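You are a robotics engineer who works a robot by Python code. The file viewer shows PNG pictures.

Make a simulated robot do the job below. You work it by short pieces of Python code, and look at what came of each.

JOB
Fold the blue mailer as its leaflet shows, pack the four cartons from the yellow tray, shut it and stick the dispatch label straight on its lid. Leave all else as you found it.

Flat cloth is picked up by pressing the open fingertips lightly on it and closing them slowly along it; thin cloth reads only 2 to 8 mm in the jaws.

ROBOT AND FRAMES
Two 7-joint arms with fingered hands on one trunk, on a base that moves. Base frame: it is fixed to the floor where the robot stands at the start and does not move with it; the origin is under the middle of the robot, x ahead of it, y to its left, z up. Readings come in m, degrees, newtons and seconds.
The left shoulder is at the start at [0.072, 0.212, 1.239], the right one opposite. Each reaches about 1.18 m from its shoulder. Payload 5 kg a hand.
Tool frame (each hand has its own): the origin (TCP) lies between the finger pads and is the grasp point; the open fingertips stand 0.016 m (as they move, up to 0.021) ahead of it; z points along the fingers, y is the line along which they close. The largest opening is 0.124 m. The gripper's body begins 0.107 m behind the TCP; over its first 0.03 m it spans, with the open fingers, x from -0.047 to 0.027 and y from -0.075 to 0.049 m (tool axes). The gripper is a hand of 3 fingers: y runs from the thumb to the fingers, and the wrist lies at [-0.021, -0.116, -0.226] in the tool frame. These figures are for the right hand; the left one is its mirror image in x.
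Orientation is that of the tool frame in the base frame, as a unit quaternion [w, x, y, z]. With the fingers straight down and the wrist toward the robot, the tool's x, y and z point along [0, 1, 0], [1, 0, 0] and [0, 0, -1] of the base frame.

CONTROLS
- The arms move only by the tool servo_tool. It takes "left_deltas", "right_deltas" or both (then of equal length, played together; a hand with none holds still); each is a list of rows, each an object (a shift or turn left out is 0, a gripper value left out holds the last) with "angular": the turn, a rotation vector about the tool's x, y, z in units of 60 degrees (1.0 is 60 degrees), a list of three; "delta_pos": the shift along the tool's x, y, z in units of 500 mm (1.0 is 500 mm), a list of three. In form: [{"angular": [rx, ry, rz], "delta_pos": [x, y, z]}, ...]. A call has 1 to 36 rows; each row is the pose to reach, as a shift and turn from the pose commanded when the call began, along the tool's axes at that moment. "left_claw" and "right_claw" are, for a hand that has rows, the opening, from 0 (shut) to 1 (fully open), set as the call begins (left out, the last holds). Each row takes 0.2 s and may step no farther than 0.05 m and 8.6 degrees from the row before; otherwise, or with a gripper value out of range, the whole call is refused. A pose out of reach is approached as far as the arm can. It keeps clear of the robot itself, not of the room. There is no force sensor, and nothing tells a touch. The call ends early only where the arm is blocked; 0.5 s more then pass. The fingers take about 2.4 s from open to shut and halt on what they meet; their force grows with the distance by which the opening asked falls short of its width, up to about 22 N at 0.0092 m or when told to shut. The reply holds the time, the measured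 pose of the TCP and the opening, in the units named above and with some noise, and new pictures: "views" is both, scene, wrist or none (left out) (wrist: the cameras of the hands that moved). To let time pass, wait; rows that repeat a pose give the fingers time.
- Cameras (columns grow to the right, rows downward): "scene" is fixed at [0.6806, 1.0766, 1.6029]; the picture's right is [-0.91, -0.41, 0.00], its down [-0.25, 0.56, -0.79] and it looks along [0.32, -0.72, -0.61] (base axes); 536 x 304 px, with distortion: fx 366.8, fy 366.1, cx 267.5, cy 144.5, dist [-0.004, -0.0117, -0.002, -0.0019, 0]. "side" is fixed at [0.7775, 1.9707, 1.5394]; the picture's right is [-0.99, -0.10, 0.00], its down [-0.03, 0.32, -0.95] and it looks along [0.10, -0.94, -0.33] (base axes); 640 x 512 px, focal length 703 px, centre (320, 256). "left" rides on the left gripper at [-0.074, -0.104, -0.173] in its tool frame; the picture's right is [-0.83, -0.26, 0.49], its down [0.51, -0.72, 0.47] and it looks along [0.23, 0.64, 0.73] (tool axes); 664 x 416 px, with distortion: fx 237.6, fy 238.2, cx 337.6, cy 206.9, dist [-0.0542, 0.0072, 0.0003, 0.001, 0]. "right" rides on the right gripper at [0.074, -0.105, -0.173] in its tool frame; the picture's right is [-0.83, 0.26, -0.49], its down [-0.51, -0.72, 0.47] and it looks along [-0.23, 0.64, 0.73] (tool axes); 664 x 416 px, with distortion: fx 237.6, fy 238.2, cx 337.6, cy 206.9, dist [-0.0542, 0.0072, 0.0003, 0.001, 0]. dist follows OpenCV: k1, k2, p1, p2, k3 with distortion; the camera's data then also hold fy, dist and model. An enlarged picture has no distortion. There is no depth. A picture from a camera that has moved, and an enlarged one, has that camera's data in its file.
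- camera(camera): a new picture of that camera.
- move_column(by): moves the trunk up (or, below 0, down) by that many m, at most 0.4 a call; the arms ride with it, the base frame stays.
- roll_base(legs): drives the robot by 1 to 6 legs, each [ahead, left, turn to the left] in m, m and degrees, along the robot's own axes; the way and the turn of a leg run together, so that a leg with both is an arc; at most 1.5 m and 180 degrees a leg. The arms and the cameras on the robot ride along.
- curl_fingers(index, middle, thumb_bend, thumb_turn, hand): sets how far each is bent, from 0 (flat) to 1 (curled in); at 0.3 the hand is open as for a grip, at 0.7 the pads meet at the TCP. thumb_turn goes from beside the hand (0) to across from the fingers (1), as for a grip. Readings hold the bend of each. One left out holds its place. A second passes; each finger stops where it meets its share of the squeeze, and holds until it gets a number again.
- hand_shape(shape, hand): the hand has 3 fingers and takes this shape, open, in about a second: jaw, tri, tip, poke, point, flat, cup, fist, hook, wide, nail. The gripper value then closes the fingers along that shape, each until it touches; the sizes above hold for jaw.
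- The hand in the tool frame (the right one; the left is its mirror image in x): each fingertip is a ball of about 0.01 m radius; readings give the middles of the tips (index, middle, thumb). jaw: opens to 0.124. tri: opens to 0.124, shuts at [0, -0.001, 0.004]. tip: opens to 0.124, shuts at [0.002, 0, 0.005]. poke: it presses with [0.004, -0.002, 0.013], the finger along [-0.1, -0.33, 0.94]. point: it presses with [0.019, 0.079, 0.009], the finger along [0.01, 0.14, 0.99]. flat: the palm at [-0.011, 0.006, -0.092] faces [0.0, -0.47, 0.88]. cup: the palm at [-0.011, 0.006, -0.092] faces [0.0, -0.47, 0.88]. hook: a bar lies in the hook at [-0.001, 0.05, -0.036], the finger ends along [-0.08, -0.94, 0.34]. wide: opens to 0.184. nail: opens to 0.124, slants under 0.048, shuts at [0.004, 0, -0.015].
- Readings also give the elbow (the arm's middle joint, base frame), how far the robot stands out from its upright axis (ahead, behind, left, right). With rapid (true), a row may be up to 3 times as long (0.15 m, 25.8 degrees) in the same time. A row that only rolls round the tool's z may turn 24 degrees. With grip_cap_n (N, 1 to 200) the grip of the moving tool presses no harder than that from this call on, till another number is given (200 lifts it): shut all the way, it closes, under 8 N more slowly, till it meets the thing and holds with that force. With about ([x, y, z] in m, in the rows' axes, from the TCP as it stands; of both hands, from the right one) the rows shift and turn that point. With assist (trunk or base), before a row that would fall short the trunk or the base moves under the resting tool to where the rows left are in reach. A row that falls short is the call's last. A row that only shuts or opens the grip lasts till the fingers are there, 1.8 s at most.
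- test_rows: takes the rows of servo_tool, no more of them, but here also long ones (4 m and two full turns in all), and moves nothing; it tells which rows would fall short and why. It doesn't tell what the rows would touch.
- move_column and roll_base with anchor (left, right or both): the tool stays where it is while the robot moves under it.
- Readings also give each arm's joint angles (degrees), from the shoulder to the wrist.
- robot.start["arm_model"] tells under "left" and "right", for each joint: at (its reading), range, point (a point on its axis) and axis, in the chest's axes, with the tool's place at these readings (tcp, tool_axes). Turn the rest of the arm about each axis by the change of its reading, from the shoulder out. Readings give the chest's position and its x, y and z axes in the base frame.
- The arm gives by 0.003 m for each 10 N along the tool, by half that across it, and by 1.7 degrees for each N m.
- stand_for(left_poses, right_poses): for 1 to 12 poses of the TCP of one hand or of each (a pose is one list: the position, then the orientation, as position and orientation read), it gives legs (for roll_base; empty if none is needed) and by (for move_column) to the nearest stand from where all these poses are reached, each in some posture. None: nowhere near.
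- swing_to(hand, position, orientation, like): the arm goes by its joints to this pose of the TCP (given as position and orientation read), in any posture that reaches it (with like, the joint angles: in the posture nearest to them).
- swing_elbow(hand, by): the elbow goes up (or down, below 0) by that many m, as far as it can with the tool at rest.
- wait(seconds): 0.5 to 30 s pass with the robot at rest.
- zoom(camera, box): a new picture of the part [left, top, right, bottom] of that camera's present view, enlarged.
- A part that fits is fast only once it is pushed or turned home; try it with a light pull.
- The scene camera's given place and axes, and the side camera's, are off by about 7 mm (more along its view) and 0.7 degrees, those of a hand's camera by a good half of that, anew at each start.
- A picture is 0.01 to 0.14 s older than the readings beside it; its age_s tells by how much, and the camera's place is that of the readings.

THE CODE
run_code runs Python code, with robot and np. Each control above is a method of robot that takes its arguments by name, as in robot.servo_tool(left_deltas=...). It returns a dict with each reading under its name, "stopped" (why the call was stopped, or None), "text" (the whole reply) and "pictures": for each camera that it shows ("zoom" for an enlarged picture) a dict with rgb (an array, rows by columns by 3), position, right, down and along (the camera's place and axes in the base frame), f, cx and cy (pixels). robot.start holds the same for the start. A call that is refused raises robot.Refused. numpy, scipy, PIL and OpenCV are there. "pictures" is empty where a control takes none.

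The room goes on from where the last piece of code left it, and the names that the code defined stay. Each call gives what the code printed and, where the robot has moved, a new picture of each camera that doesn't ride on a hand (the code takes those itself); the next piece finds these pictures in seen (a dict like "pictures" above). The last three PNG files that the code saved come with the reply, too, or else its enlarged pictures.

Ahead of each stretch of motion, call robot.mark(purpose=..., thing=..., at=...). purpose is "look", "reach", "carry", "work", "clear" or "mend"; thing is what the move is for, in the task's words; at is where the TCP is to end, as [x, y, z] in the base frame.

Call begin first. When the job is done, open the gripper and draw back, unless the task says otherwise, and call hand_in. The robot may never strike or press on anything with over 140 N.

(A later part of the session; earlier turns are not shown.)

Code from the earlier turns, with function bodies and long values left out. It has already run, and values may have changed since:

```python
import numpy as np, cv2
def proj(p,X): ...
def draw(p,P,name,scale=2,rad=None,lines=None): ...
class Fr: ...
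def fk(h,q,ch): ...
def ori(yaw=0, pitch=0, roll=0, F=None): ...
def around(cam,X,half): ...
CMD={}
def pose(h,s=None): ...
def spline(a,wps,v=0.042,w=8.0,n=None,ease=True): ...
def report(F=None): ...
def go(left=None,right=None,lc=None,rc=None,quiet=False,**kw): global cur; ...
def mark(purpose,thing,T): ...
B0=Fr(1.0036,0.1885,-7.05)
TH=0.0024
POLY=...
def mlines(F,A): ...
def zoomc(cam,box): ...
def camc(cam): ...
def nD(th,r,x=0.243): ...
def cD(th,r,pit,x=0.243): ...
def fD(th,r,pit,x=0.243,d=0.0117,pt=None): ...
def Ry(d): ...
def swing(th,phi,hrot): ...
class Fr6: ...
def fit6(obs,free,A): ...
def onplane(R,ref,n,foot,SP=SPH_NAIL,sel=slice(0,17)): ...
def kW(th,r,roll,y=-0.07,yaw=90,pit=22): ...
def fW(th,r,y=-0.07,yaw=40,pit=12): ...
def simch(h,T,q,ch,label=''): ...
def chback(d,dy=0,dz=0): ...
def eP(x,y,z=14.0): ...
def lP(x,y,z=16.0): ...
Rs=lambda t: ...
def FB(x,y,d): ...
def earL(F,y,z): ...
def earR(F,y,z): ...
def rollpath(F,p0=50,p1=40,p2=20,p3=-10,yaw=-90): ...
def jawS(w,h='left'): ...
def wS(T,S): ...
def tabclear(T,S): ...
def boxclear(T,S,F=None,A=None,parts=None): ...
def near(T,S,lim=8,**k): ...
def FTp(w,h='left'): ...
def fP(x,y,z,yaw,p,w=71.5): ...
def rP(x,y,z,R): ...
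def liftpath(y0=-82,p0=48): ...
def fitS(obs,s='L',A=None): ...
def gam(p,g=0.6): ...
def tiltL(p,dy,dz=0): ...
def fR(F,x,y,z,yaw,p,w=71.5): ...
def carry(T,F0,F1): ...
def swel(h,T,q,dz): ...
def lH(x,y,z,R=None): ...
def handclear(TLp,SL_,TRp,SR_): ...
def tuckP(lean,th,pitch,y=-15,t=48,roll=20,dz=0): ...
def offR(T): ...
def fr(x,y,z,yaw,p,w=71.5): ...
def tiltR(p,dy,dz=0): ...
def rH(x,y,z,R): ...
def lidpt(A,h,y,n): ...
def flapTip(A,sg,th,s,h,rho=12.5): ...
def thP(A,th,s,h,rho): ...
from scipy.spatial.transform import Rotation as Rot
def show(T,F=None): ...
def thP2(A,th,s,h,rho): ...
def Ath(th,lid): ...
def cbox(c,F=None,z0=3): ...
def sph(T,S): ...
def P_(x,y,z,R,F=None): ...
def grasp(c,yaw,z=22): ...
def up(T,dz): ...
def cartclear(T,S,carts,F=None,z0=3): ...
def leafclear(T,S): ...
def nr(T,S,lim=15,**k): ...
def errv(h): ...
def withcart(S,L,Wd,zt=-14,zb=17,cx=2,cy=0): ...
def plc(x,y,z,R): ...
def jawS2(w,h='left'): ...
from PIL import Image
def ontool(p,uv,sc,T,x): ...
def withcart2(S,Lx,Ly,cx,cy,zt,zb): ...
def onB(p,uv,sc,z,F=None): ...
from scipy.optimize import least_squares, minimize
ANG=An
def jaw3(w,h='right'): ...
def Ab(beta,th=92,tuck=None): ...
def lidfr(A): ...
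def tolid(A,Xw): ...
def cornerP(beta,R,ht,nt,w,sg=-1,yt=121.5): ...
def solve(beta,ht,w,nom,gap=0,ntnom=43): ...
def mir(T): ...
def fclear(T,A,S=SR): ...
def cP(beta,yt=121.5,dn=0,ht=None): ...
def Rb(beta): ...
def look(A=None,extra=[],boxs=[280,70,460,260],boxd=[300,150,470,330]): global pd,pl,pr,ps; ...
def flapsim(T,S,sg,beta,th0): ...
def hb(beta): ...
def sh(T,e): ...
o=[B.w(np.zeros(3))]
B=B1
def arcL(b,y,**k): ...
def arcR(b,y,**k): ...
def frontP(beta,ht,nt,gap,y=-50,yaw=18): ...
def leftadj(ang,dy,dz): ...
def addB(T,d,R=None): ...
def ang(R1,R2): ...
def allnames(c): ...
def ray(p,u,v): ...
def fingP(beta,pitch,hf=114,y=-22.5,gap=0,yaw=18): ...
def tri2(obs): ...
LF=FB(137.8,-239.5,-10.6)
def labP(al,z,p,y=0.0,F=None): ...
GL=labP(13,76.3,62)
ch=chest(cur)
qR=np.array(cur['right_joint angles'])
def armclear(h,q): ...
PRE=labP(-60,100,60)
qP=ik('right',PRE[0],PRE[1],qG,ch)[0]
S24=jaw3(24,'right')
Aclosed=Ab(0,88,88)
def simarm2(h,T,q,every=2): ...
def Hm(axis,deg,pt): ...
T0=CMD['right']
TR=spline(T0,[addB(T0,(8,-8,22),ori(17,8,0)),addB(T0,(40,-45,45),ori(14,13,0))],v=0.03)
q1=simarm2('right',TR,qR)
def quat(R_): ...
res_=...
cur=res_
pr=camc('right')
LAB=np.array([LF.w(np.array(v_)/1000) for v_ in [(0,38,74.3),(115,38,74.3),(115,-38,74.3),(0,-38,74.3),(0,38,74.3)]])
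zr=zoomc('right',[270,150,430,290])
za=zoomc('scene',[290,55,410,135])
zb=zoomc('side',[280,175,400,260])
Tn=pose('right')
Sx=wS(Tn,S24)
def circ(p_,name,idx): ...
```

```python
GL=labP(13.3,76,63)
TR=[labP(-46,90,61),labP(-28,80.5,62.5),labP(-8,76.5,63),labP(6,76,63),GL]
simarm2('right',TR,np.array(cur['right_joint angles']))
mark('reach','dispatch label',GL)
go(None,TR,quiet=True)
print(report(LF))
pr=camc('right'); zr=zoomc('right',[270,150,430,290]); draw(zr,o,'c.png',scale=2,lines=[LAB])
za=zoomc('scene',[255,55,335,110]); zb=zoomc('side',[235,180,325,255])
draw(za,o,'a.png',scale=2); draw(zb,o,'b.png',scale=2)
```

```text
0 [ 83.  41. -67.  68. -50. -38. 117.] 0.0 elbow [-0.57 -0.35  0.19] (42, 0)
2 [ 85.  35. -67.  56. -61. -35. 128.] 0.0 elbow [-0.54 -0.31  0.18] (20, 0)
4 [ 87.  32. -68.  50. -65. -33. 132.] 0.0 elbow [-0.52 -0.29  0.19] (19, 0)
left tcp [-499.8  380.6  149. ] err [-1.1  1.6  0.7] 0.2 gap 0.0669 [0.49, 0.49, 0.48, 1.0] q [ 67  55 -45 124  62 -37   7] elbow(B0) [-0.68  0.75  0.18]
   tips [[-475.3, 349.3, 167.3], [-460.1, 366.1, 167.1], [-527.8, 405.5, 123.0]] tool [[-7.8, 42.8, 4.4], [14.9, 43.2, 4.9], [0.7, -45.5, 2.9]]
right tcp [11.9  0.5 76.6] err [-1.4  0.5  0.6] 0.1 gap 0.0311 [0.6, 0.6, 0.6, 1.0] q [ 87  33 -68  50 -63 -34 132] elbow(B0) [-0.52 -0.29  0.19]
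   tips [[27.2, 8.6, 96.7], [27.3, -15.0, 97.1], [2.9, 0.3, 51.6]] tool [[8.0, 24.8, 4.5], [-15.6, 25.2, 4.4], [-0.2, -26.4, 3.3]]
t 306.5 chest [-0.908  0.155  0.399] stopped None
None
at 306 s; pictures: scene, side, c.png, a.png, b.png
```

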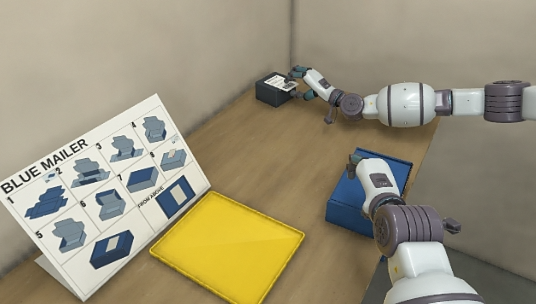

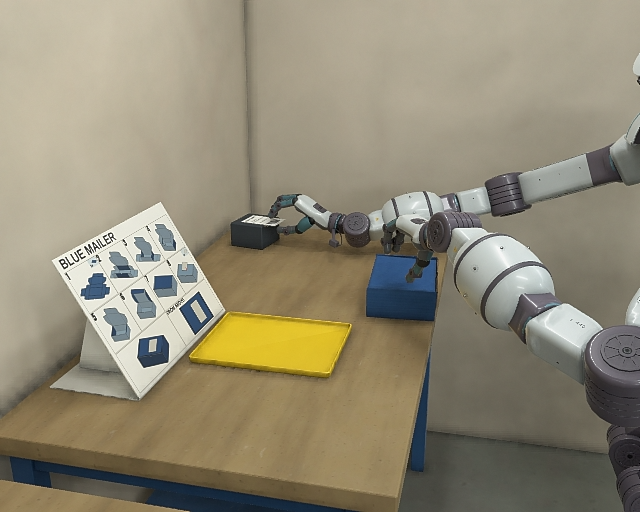

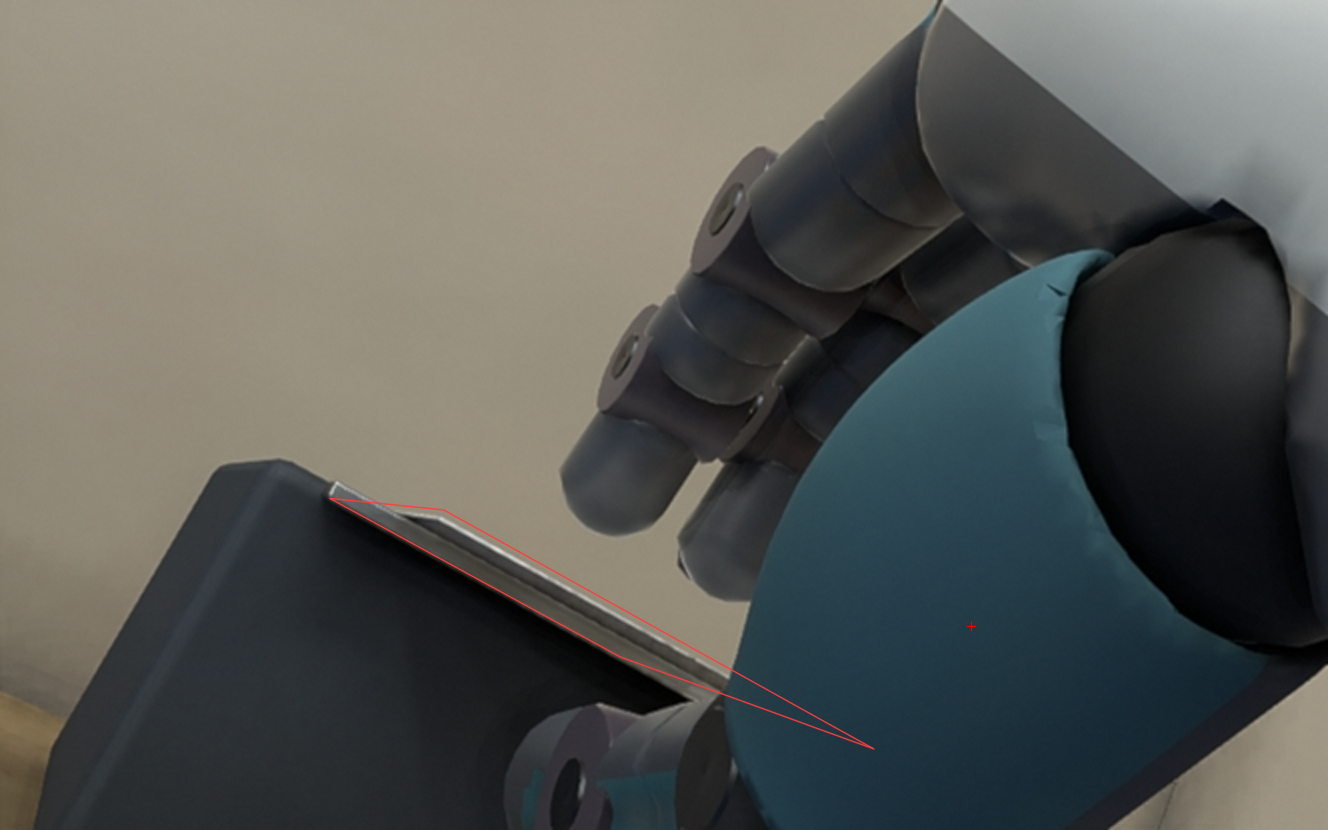

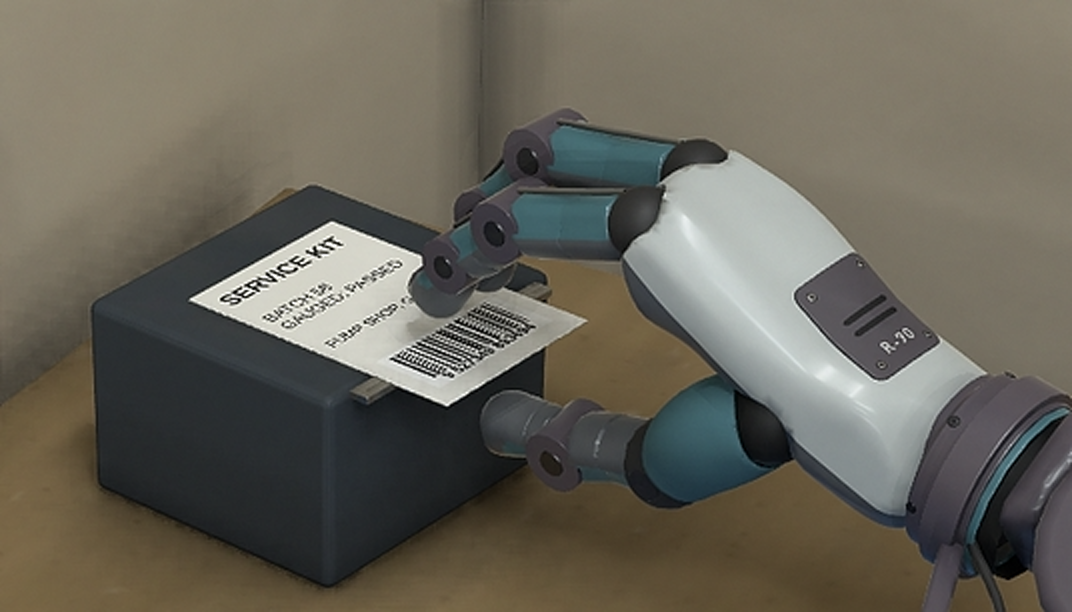

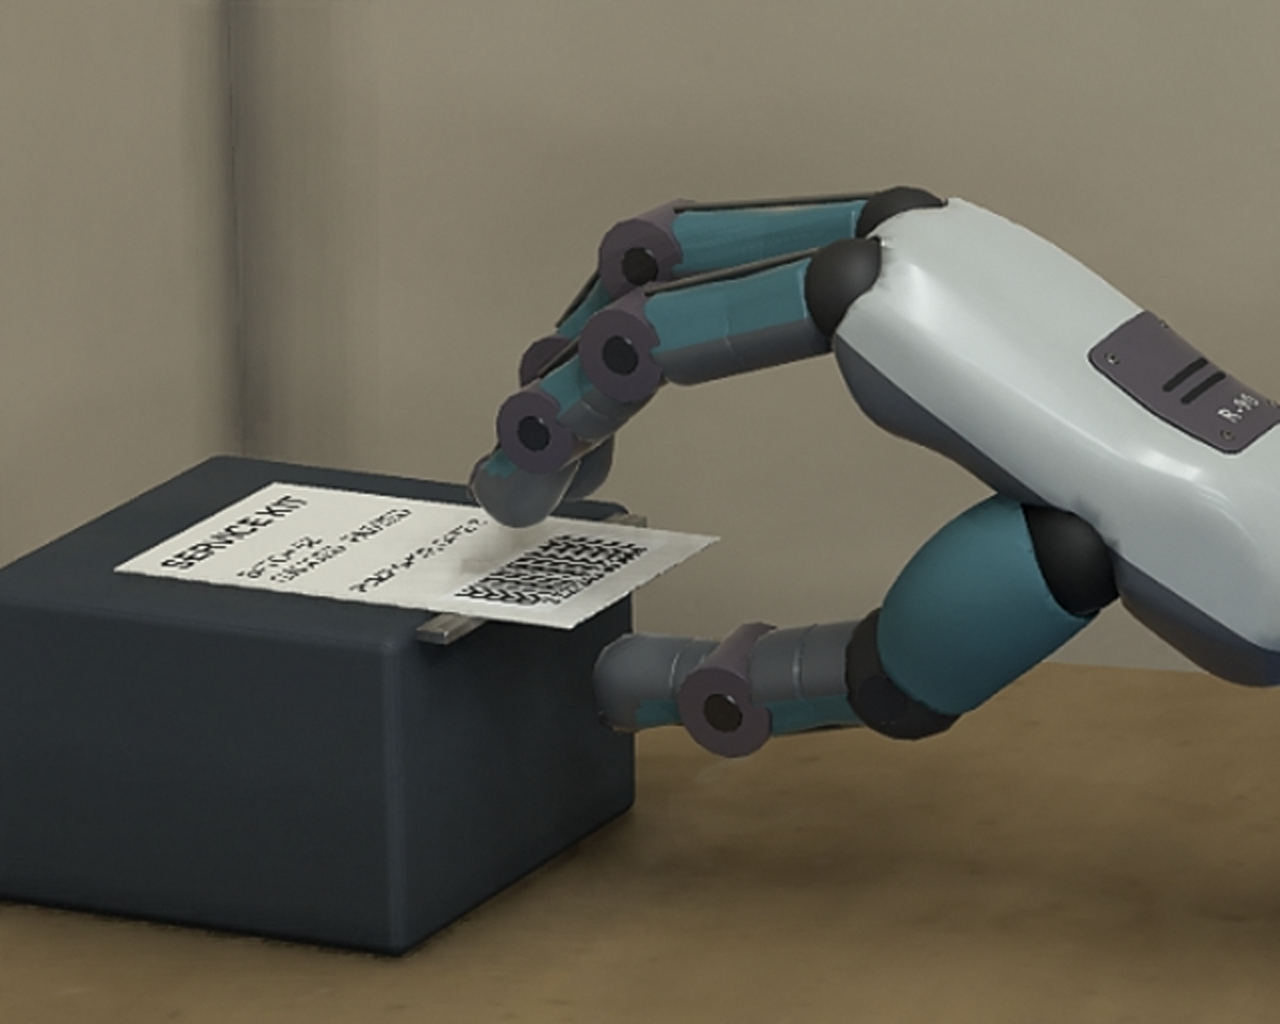

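```python
GL=labP(15.5,75,63)
mark('reach','dispatch label',GL)
go(None,[GL]*6,rc=0.0,grip_cap_n=10,quiet=True)
print(report(LF))
def lablook():
    global za,zb,zr,pr
    pr=camc('right'); zr=zoomc('right',[270,150,430,290]); draw(zr,o,'c.png',scale=2)
    Tn=pose('right')[0]+pose('right')[1]@np.array([0,0,0.03])
    za=around('scene',Tn,0.13) if False else None
    u_=proj(camc('scene'),Tn)[0]; za=zoomc('scene',[int(u_[0]-44),int(u_[1]-25),int(u_[0]+44),int(u_[1]+25)])
    u_=proj(camc('side'),Tn)[0]; zb=zoomc('side',[int(u_[0]-50),int(u_[1]-40),int(u_[0]+50),int(u_[1]+40)])
    draw(za,o,'a.png',scale=2); draw(zb,o,'b.png',scale=2)
lablook()
```

```text
left tcp [-499.8  380.7  149. ] err [-1.2  1.7  0.7] 0.2 gap 0.0669 [0.49, 0.49, 0.48, 1.0] q [ 67  56 -45 124  62 -37   7] elbow(B0) [-0.68  0.75  0.18]
   tips [[-475.4, 349.4, 167.3], [-460.1, 366.2, 167.1], [-527.8, 405.6, 123.0]] tool [[-7.8, 42.8, 4.4], [14.9, 43.2, 4.9], [0.7, -45.5, 2.9]]
right tcp [14.5 -0.1 76.2] err [-1.  -0.1  1.2] 0.1 gap 0.0034 [0.67, 0.68, 0.69, 1.0] q [ 87  32 -69  49 -64 -34 133] elbow(B0) [-0.52 -0.29  0.19]
   tips [[24.6, 7.8, 84.0], [24.6, -15.7, 85.4], [12.6, -0.6, 65.3]] tool [[7.9, 11.6, 5.5], [-15.6, 12.8, 4.8], [-0.5, -10.5, 3.3]]
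t 308.2 chest [-0.908  0.155  0.399] stopped None
None
at 308 s; pictures: scene, side, c.png, a.png, b.png
```

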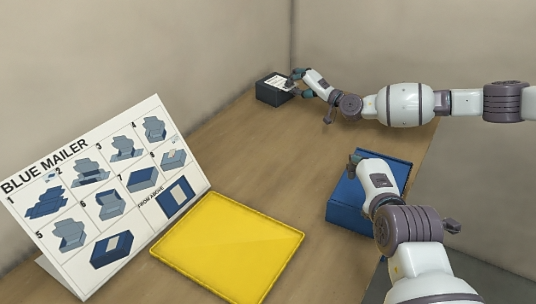

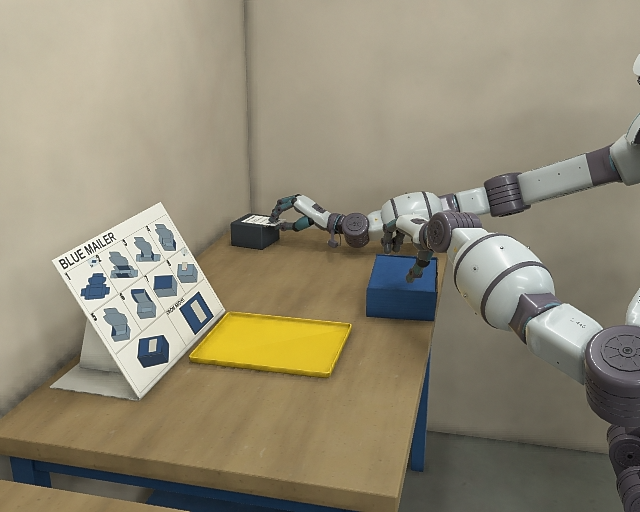

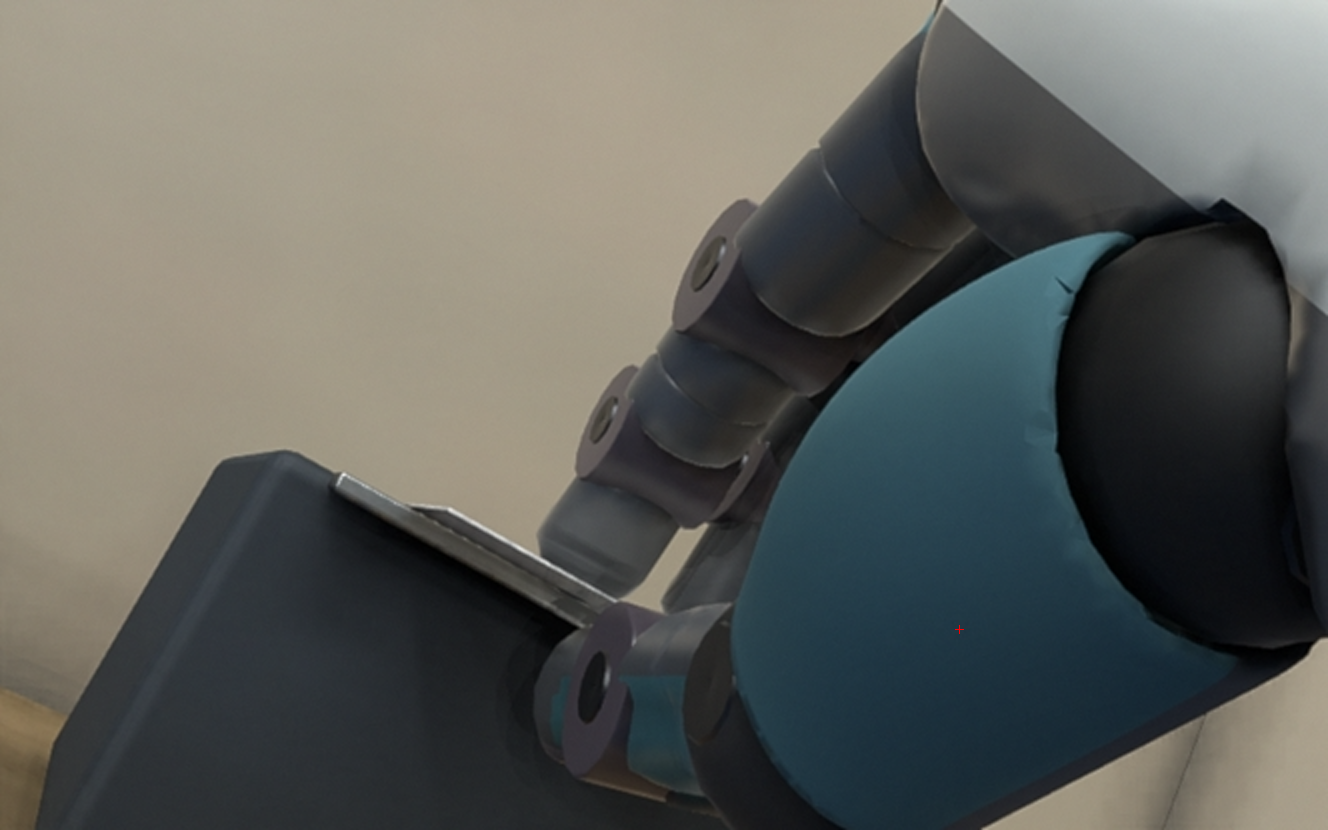

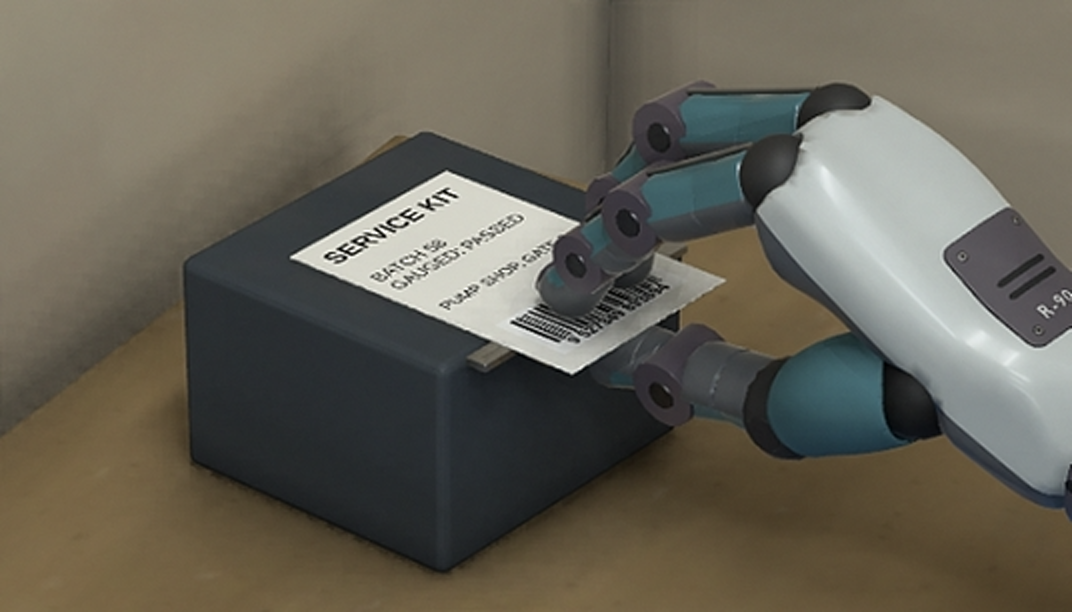

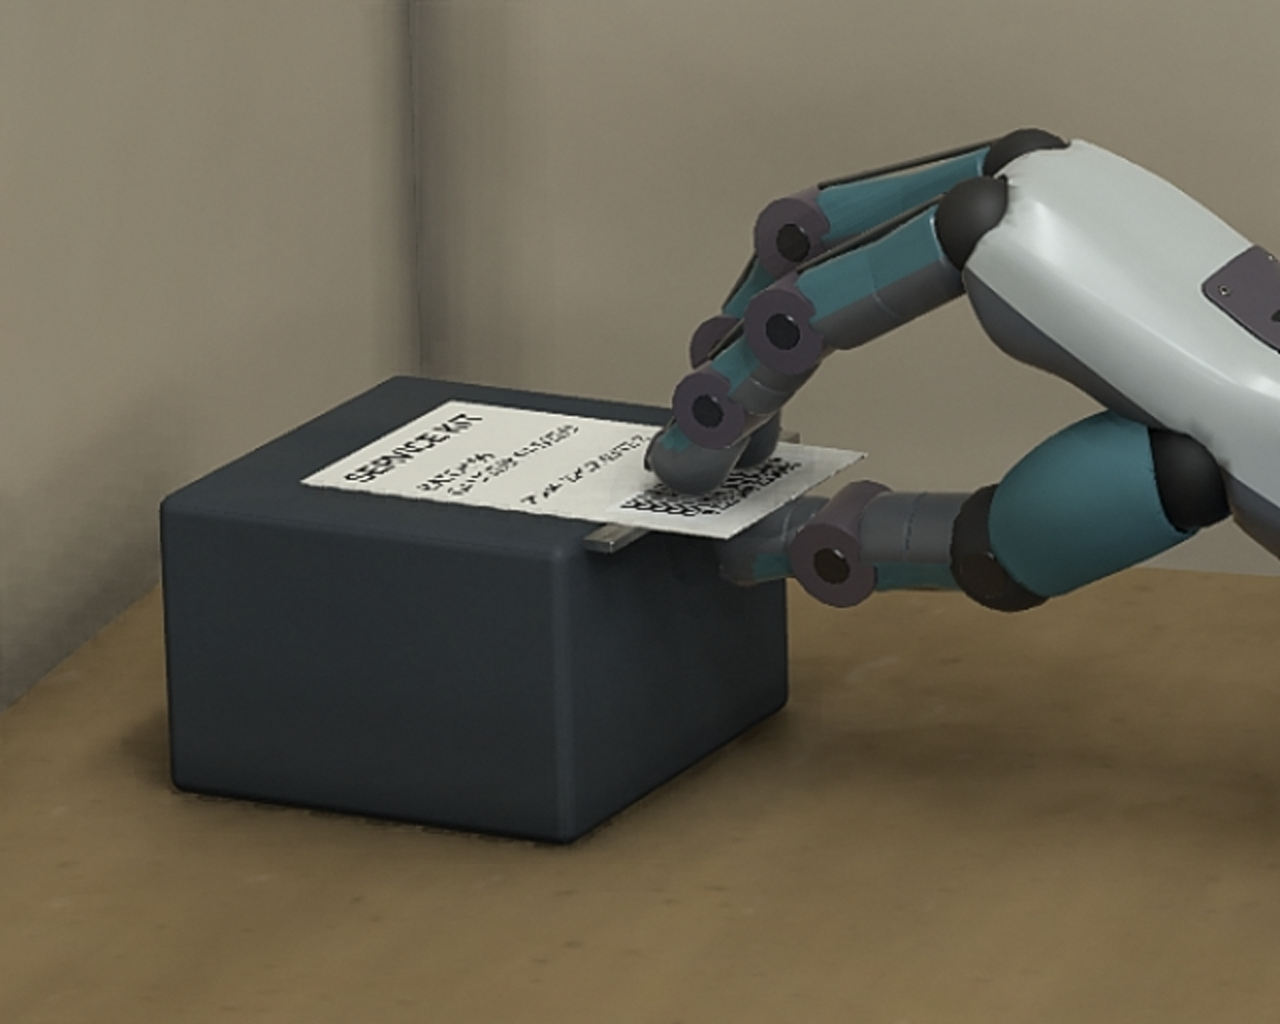

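```python
TR=[labP(15.5+a_,75+z_,63) for a_,z_ in [(-0.5,3),(-1.5,7),(-3,13),(-5,20),(-8,28)]]
mark('carry','dispatch label',TR[-1])
go(None,TR,quiet=True)
print(report(LF))
lablook()
```

```text
left tcp [-499.8  380.8  149.1] err [-1.2  1.8  0.8] 0.3 gap 0.0669 [0.49, 0.49, 0.48, 1.0] q [ 67  56 -45 124  62 -37   7] elbow(B0) [-0.68  0.75  0.18]
   tips [[-475.4, 349.5, 167.5], [-460.2, 366.3, 167.3], [-527.8, 405.7, 123.0]] tool [[-7.8, 42.8, 4.4], [14.9, 43.2, 4.9], [0.7, -45.5, 2.9]]
right tcp [  6.5  -0.  104.9] err [-1.  -0.   1.9] 0.1 gap 0.0032 [0.7, 0.7, 0.71, 1.0] q [ 87  35 -67  55 -59 -34 126] elbow(B0) [-0.53 -0.31  0.19]
   tips [[15.6, 9.1, 111.0], [15.5, -16.0, 112.9], [5.3, -0.1, 97.4]] tool [[9.1, 9.6, 5.4], [-16.0, 11.2, 4.4], [-0.1, -7.2, 2.4]]
t 309.6 chest [-0.908  0.155  0.399] stopped None
None
at 310 s; pictures: scene, side, c.png, a.png, b.png
```

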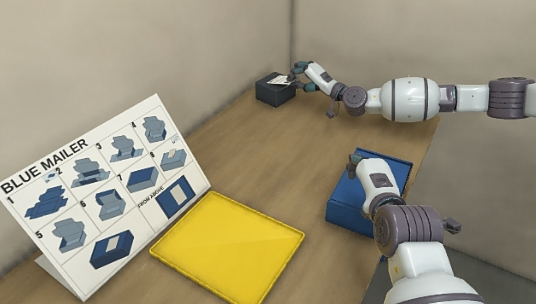

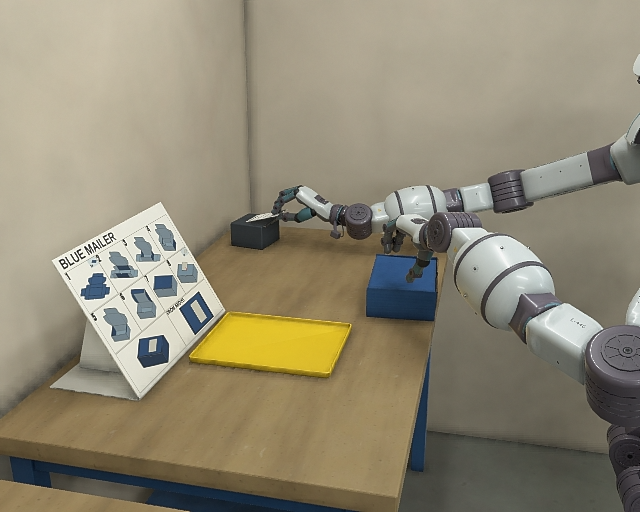

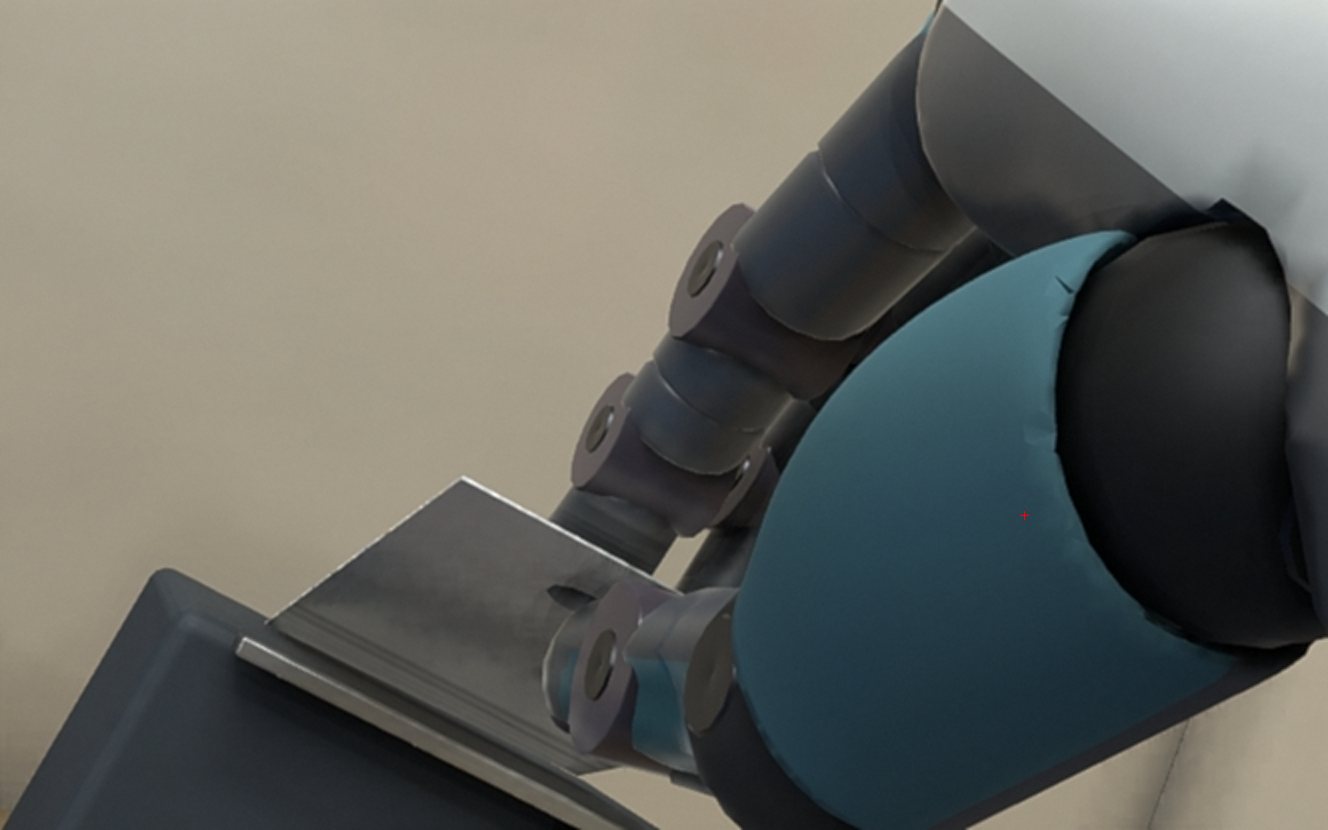

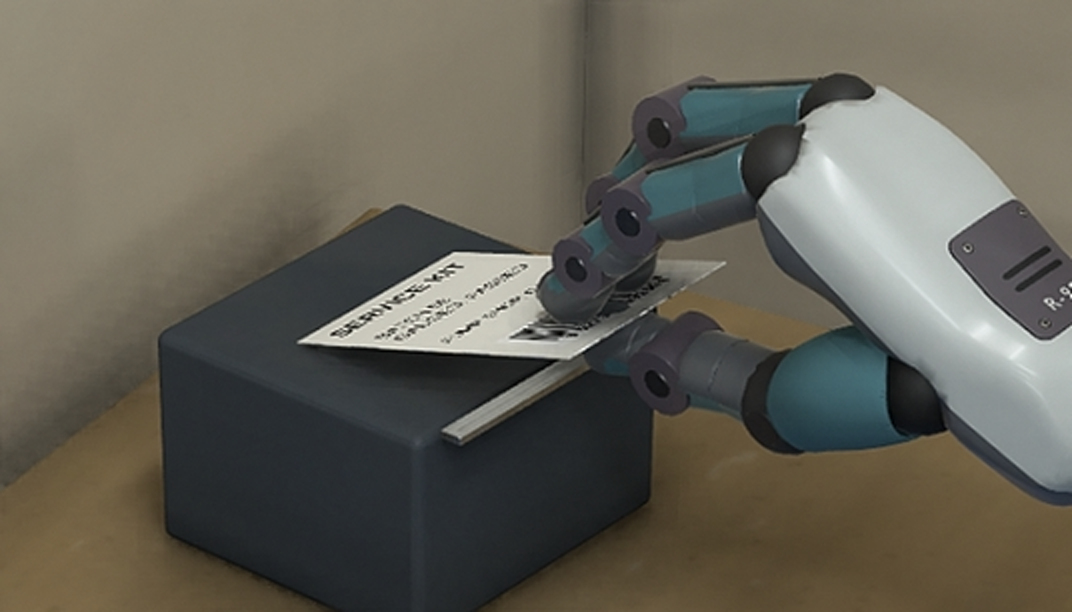

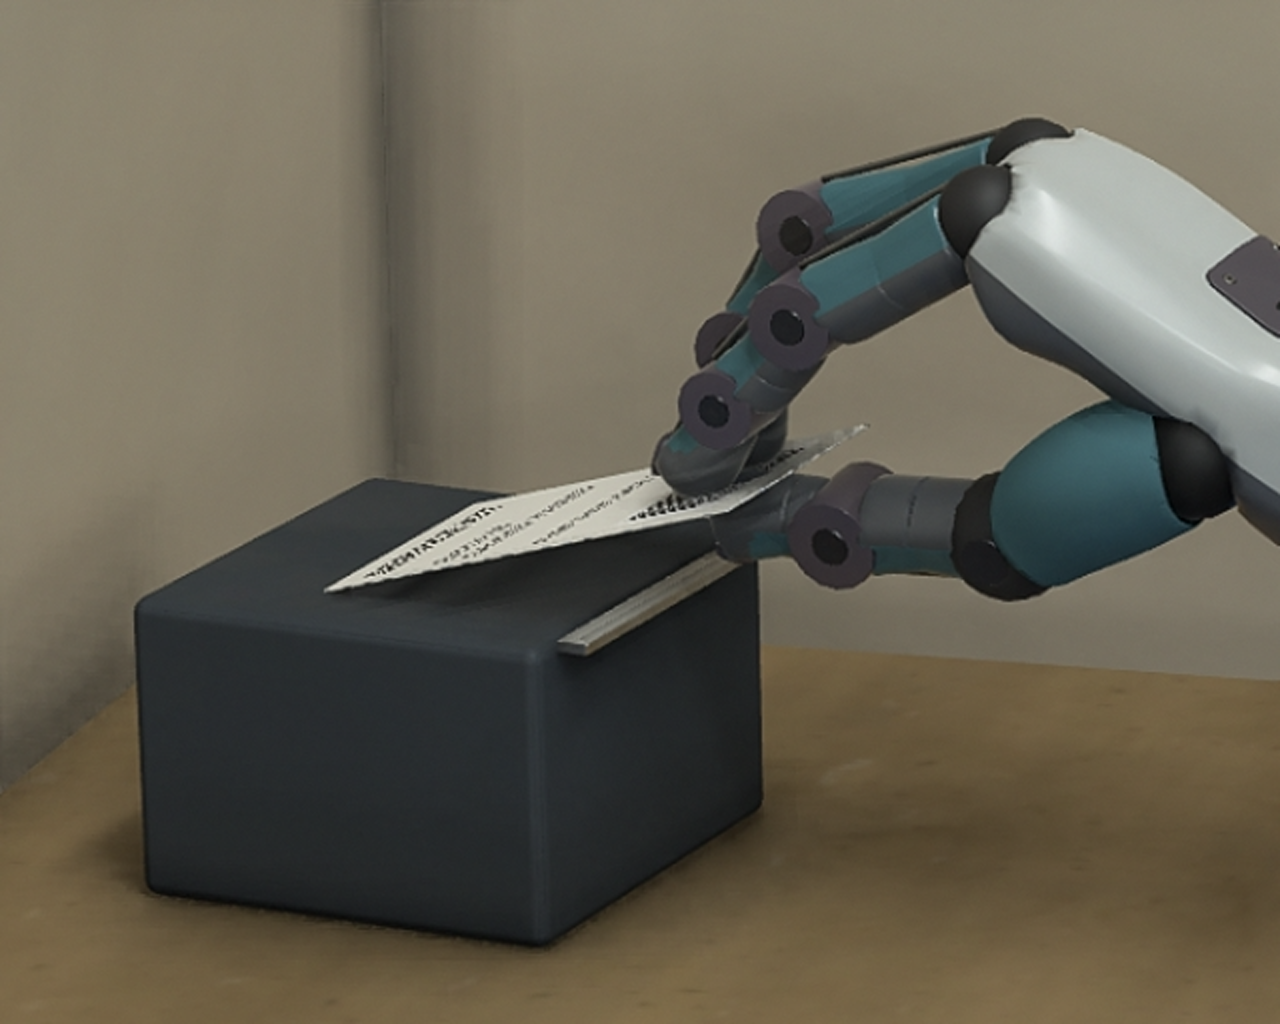

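```python
TR=[labP(a_,z_,p_,y=y_) for a_,z_,p_,y_ in [(3,112,63,0),(-4,124,63.5,1),(-14,138,64.5,4),(-28,152,66,10),(-42,160,67,17)]]
mark('carry','dispatch label',TR[-1])
go(None,TR,quiet=True)
print(report(LF))
lablook()
```

```text
left tcp [-499.8  380.9  149. ] err [-1.1  1.9  0.7] 0.3 gap 0.0669 [0.49, 0.49, 0.48, 1.0] q [ 67  56 -44 124  62 -37   7] elbow(B0) [-0.68  0.74  0.18]
   tips [[-475.4, 349.6, 167.4], [-460.1, 366.5, 167.2], [-527.7, 405.8, 122.9]] tool [[-7.8, 42.8, 4.4], [14.9, 43.2, 4.9], [0.7, -45.5, 2.9]]
right tcp [-41.   17.1 160.6] err [1.  0.1 0.6] 0.4 gap 0.0032 [0.7, 0.7, 0.71, 1.0] q [ 85  41 -66  71 -51 -41 116] elbow(B0) [-0.56 -0.35  0.2 ]
   tips [[-32.3, 25.8, 166.1], [-32.6, 1.1, 169.2], [-41.6, 17.0, 153.0]] tool [[8.7, 8.5, 5.7], [-16.0, 11.2, 4.4], [-0.1, -7.2, 2.4]]
t 311.1 chest [-0.906  0.155  0.399] stopped None
None
at 311 s; pictures: scene, side, c.png, a.png, b.png
```

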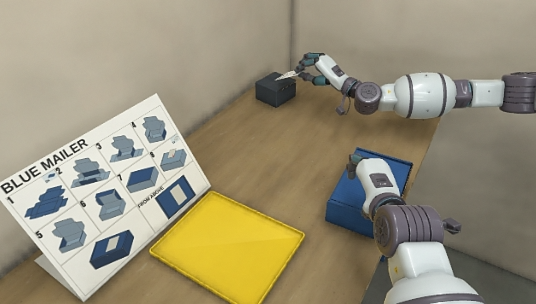

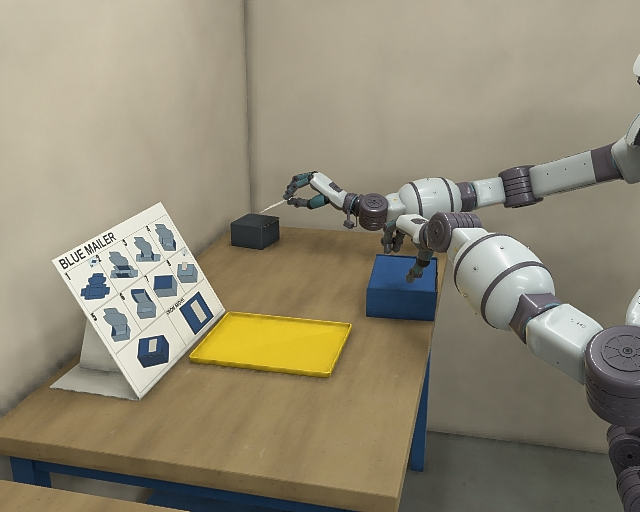

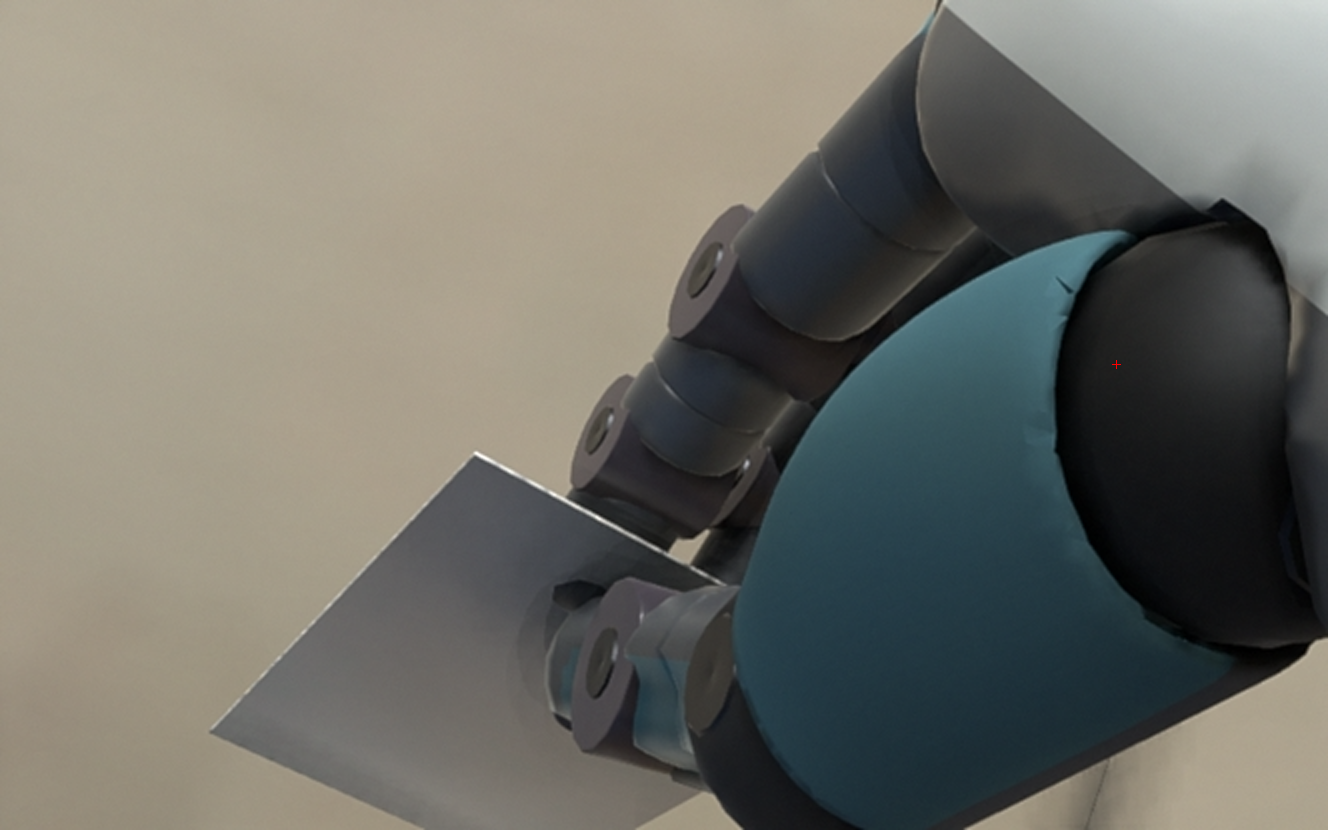

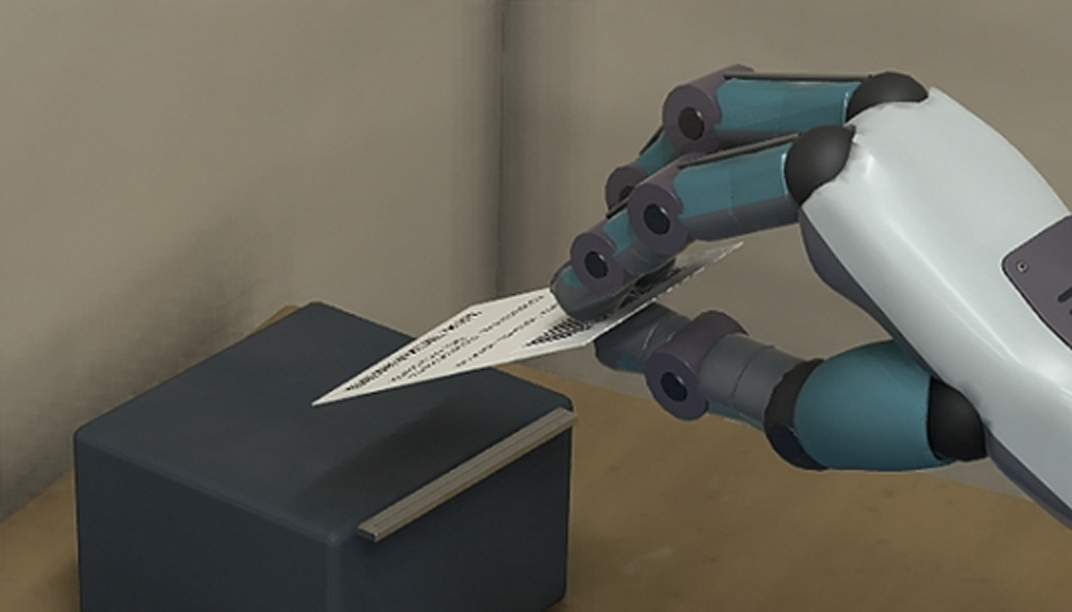

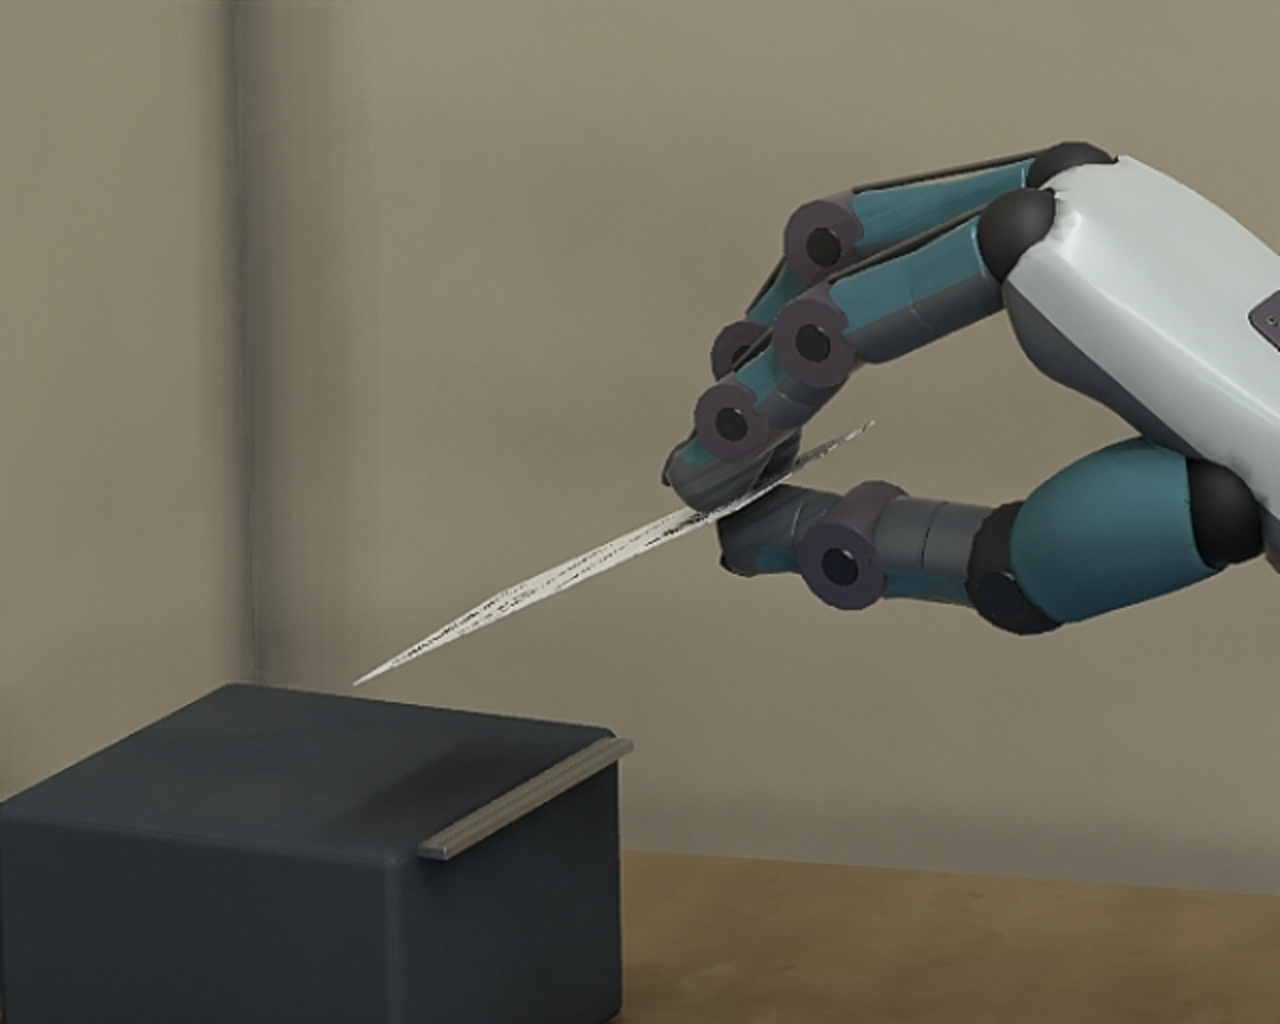

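```python
LC={'FL':(0,38),'BL':(115,38),'BR':(115,-38),'FR':(0,-38)}
def fitlab(obs,R_init,p_init):
    def f_(v_):
        R_=Rot.from_rotvec(v_[3:]).as_matrix()@R_init; out=[]
        for p_,uv,sc,c_ in obs:
            X=p_init+v_[:3]+R_@np.array([*LC[c_],0])/1000
            out+=list((proj(p_,X)[0]-((np.array(uv)+0.5)/sc-0.5))*((X-p_['position'])@p_['along'])/p_['f']*1000)
        return out
    so=least_squares(f_,np.zeros(6),x_scale=[1e-3]*3+[1e-2]*3); print('res',np.round(so.fun,1))
    return p_init+so.x[:3],Rot.from_rotvec(so.x[3:]).as_matrix()@R_init
Tn=pose('right')
zr2=zoomc('right',[270,190,430,330]); draw(zr2,o,'c.png',scale=2)
obs=[(za,(312,405),2,'BL'),(za,(473,306),2,'BR'),(za,(583,345),2,'FL'),(za,(743,243),2,'FR'),(zb,(353,685),2,'BL'),(zb,(874,422),2,'FR'),(zr,(475,453),2,'FL'),(zr,(210,731),2,'BL')]
Rin=np.array([Tn[1][:,2],Tn[1][:,0],Tn[1][:,1]]).T
lp,lR=fitlab(obs,Rin,Tn[0]-Tn[1][:,2]*0.013)
def labpts(lp,lR): return np.array([lp+lR@np.array([*LC[c_],0])/1000 for c_ in ('FL','BL','BR','FR','FL')])
print(np.round((labpts(lp,lR)-Tn[0])@Tn[1]*1000,1))
print(np.round(Tn[1].T@lR,3))
draw(zr2,o,'c.png',scale=2,lines=[labpts(lp,lR)])
```

```text
res [-0.2  0.1 -0.5  0.1 -0.2  0.4  0.4 -0.1 -0.6  0.3  0.6 -0.3  0.3 -0.5
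  0.5  0.3]
[[ 38.7  -1.5 -16.2]
 [ 38.  -10.8  98.4]
 [-37.9  -7.5  98.2]
 [-37.2   1.8 -16.4]
 [ 38.7  -1.5 -16.2]]
[[-0.006  0.999  0.044]
 [-0.081 -0.044  0.996]
 [ 0.997  0.003  0.081]]
at 311 s; pictures: c.png
```

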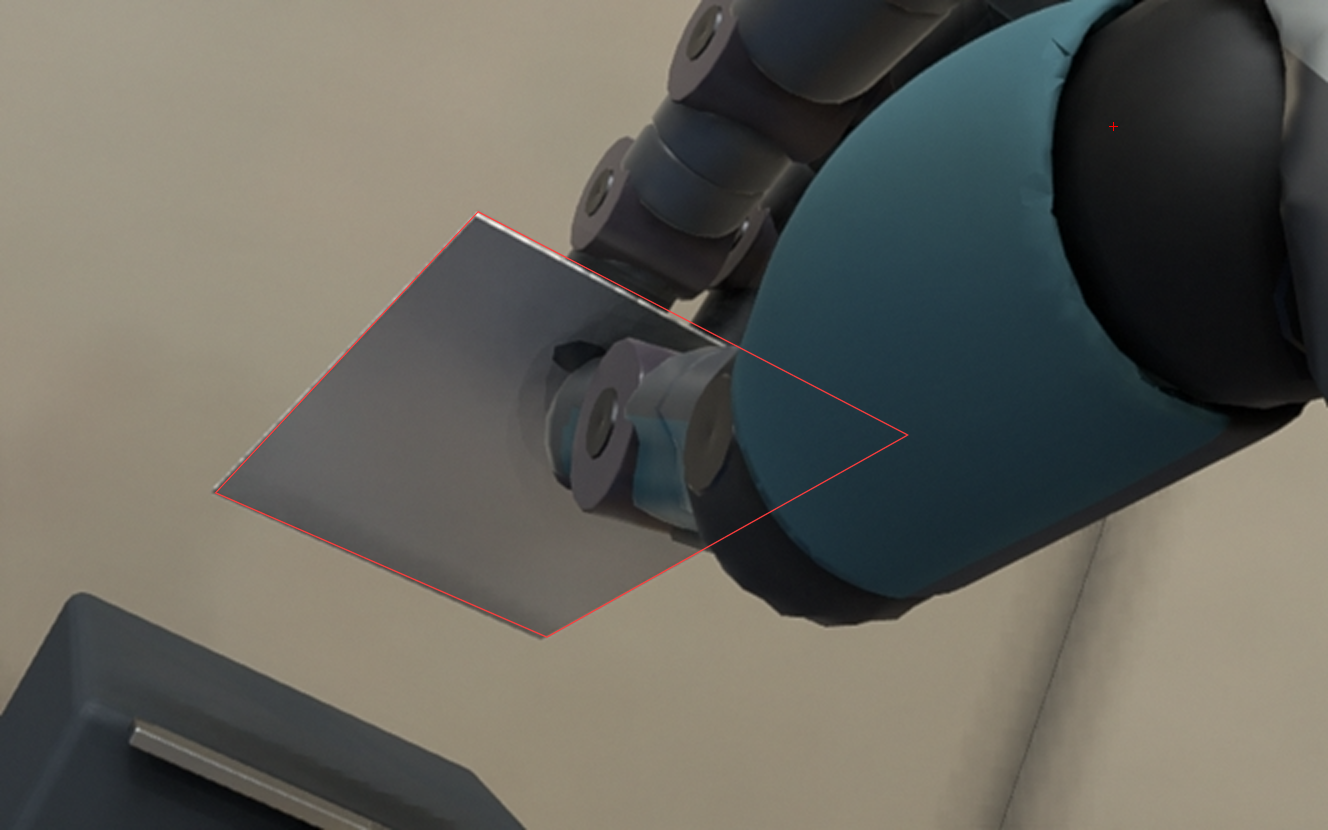

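```python
prel=Tn[1].T@(lp-Tn[0]); Rrel=Tn[1].T@lR
ps=zoomc('scene',[310,130,430,250]); pd=zoomc('side',[350,235,455,330]); pl=camc('left')
Aclosed=dict(ANG,K=90.5,lid=90,dL=88,dR=88,tuck=88)
keep=lambda F_,A_: [l_ for k_,l_ in zip(POLY.keys(),mlines(F_,A_)) if k_ in ('lid','F','sL','sR','aL','aR','K')]
draw(ps,o,'a.png',scale=2,lines=keep(B,Aclosed)); draw(pd,o,'b.png',scale=2,lines=keep(B,Aclosed)); draw(pl,o,'c.png',scale=2,lines=keep(B,Aclosed))
```

```text
at 311 s; pictures: a.png, b.png, c.png
```

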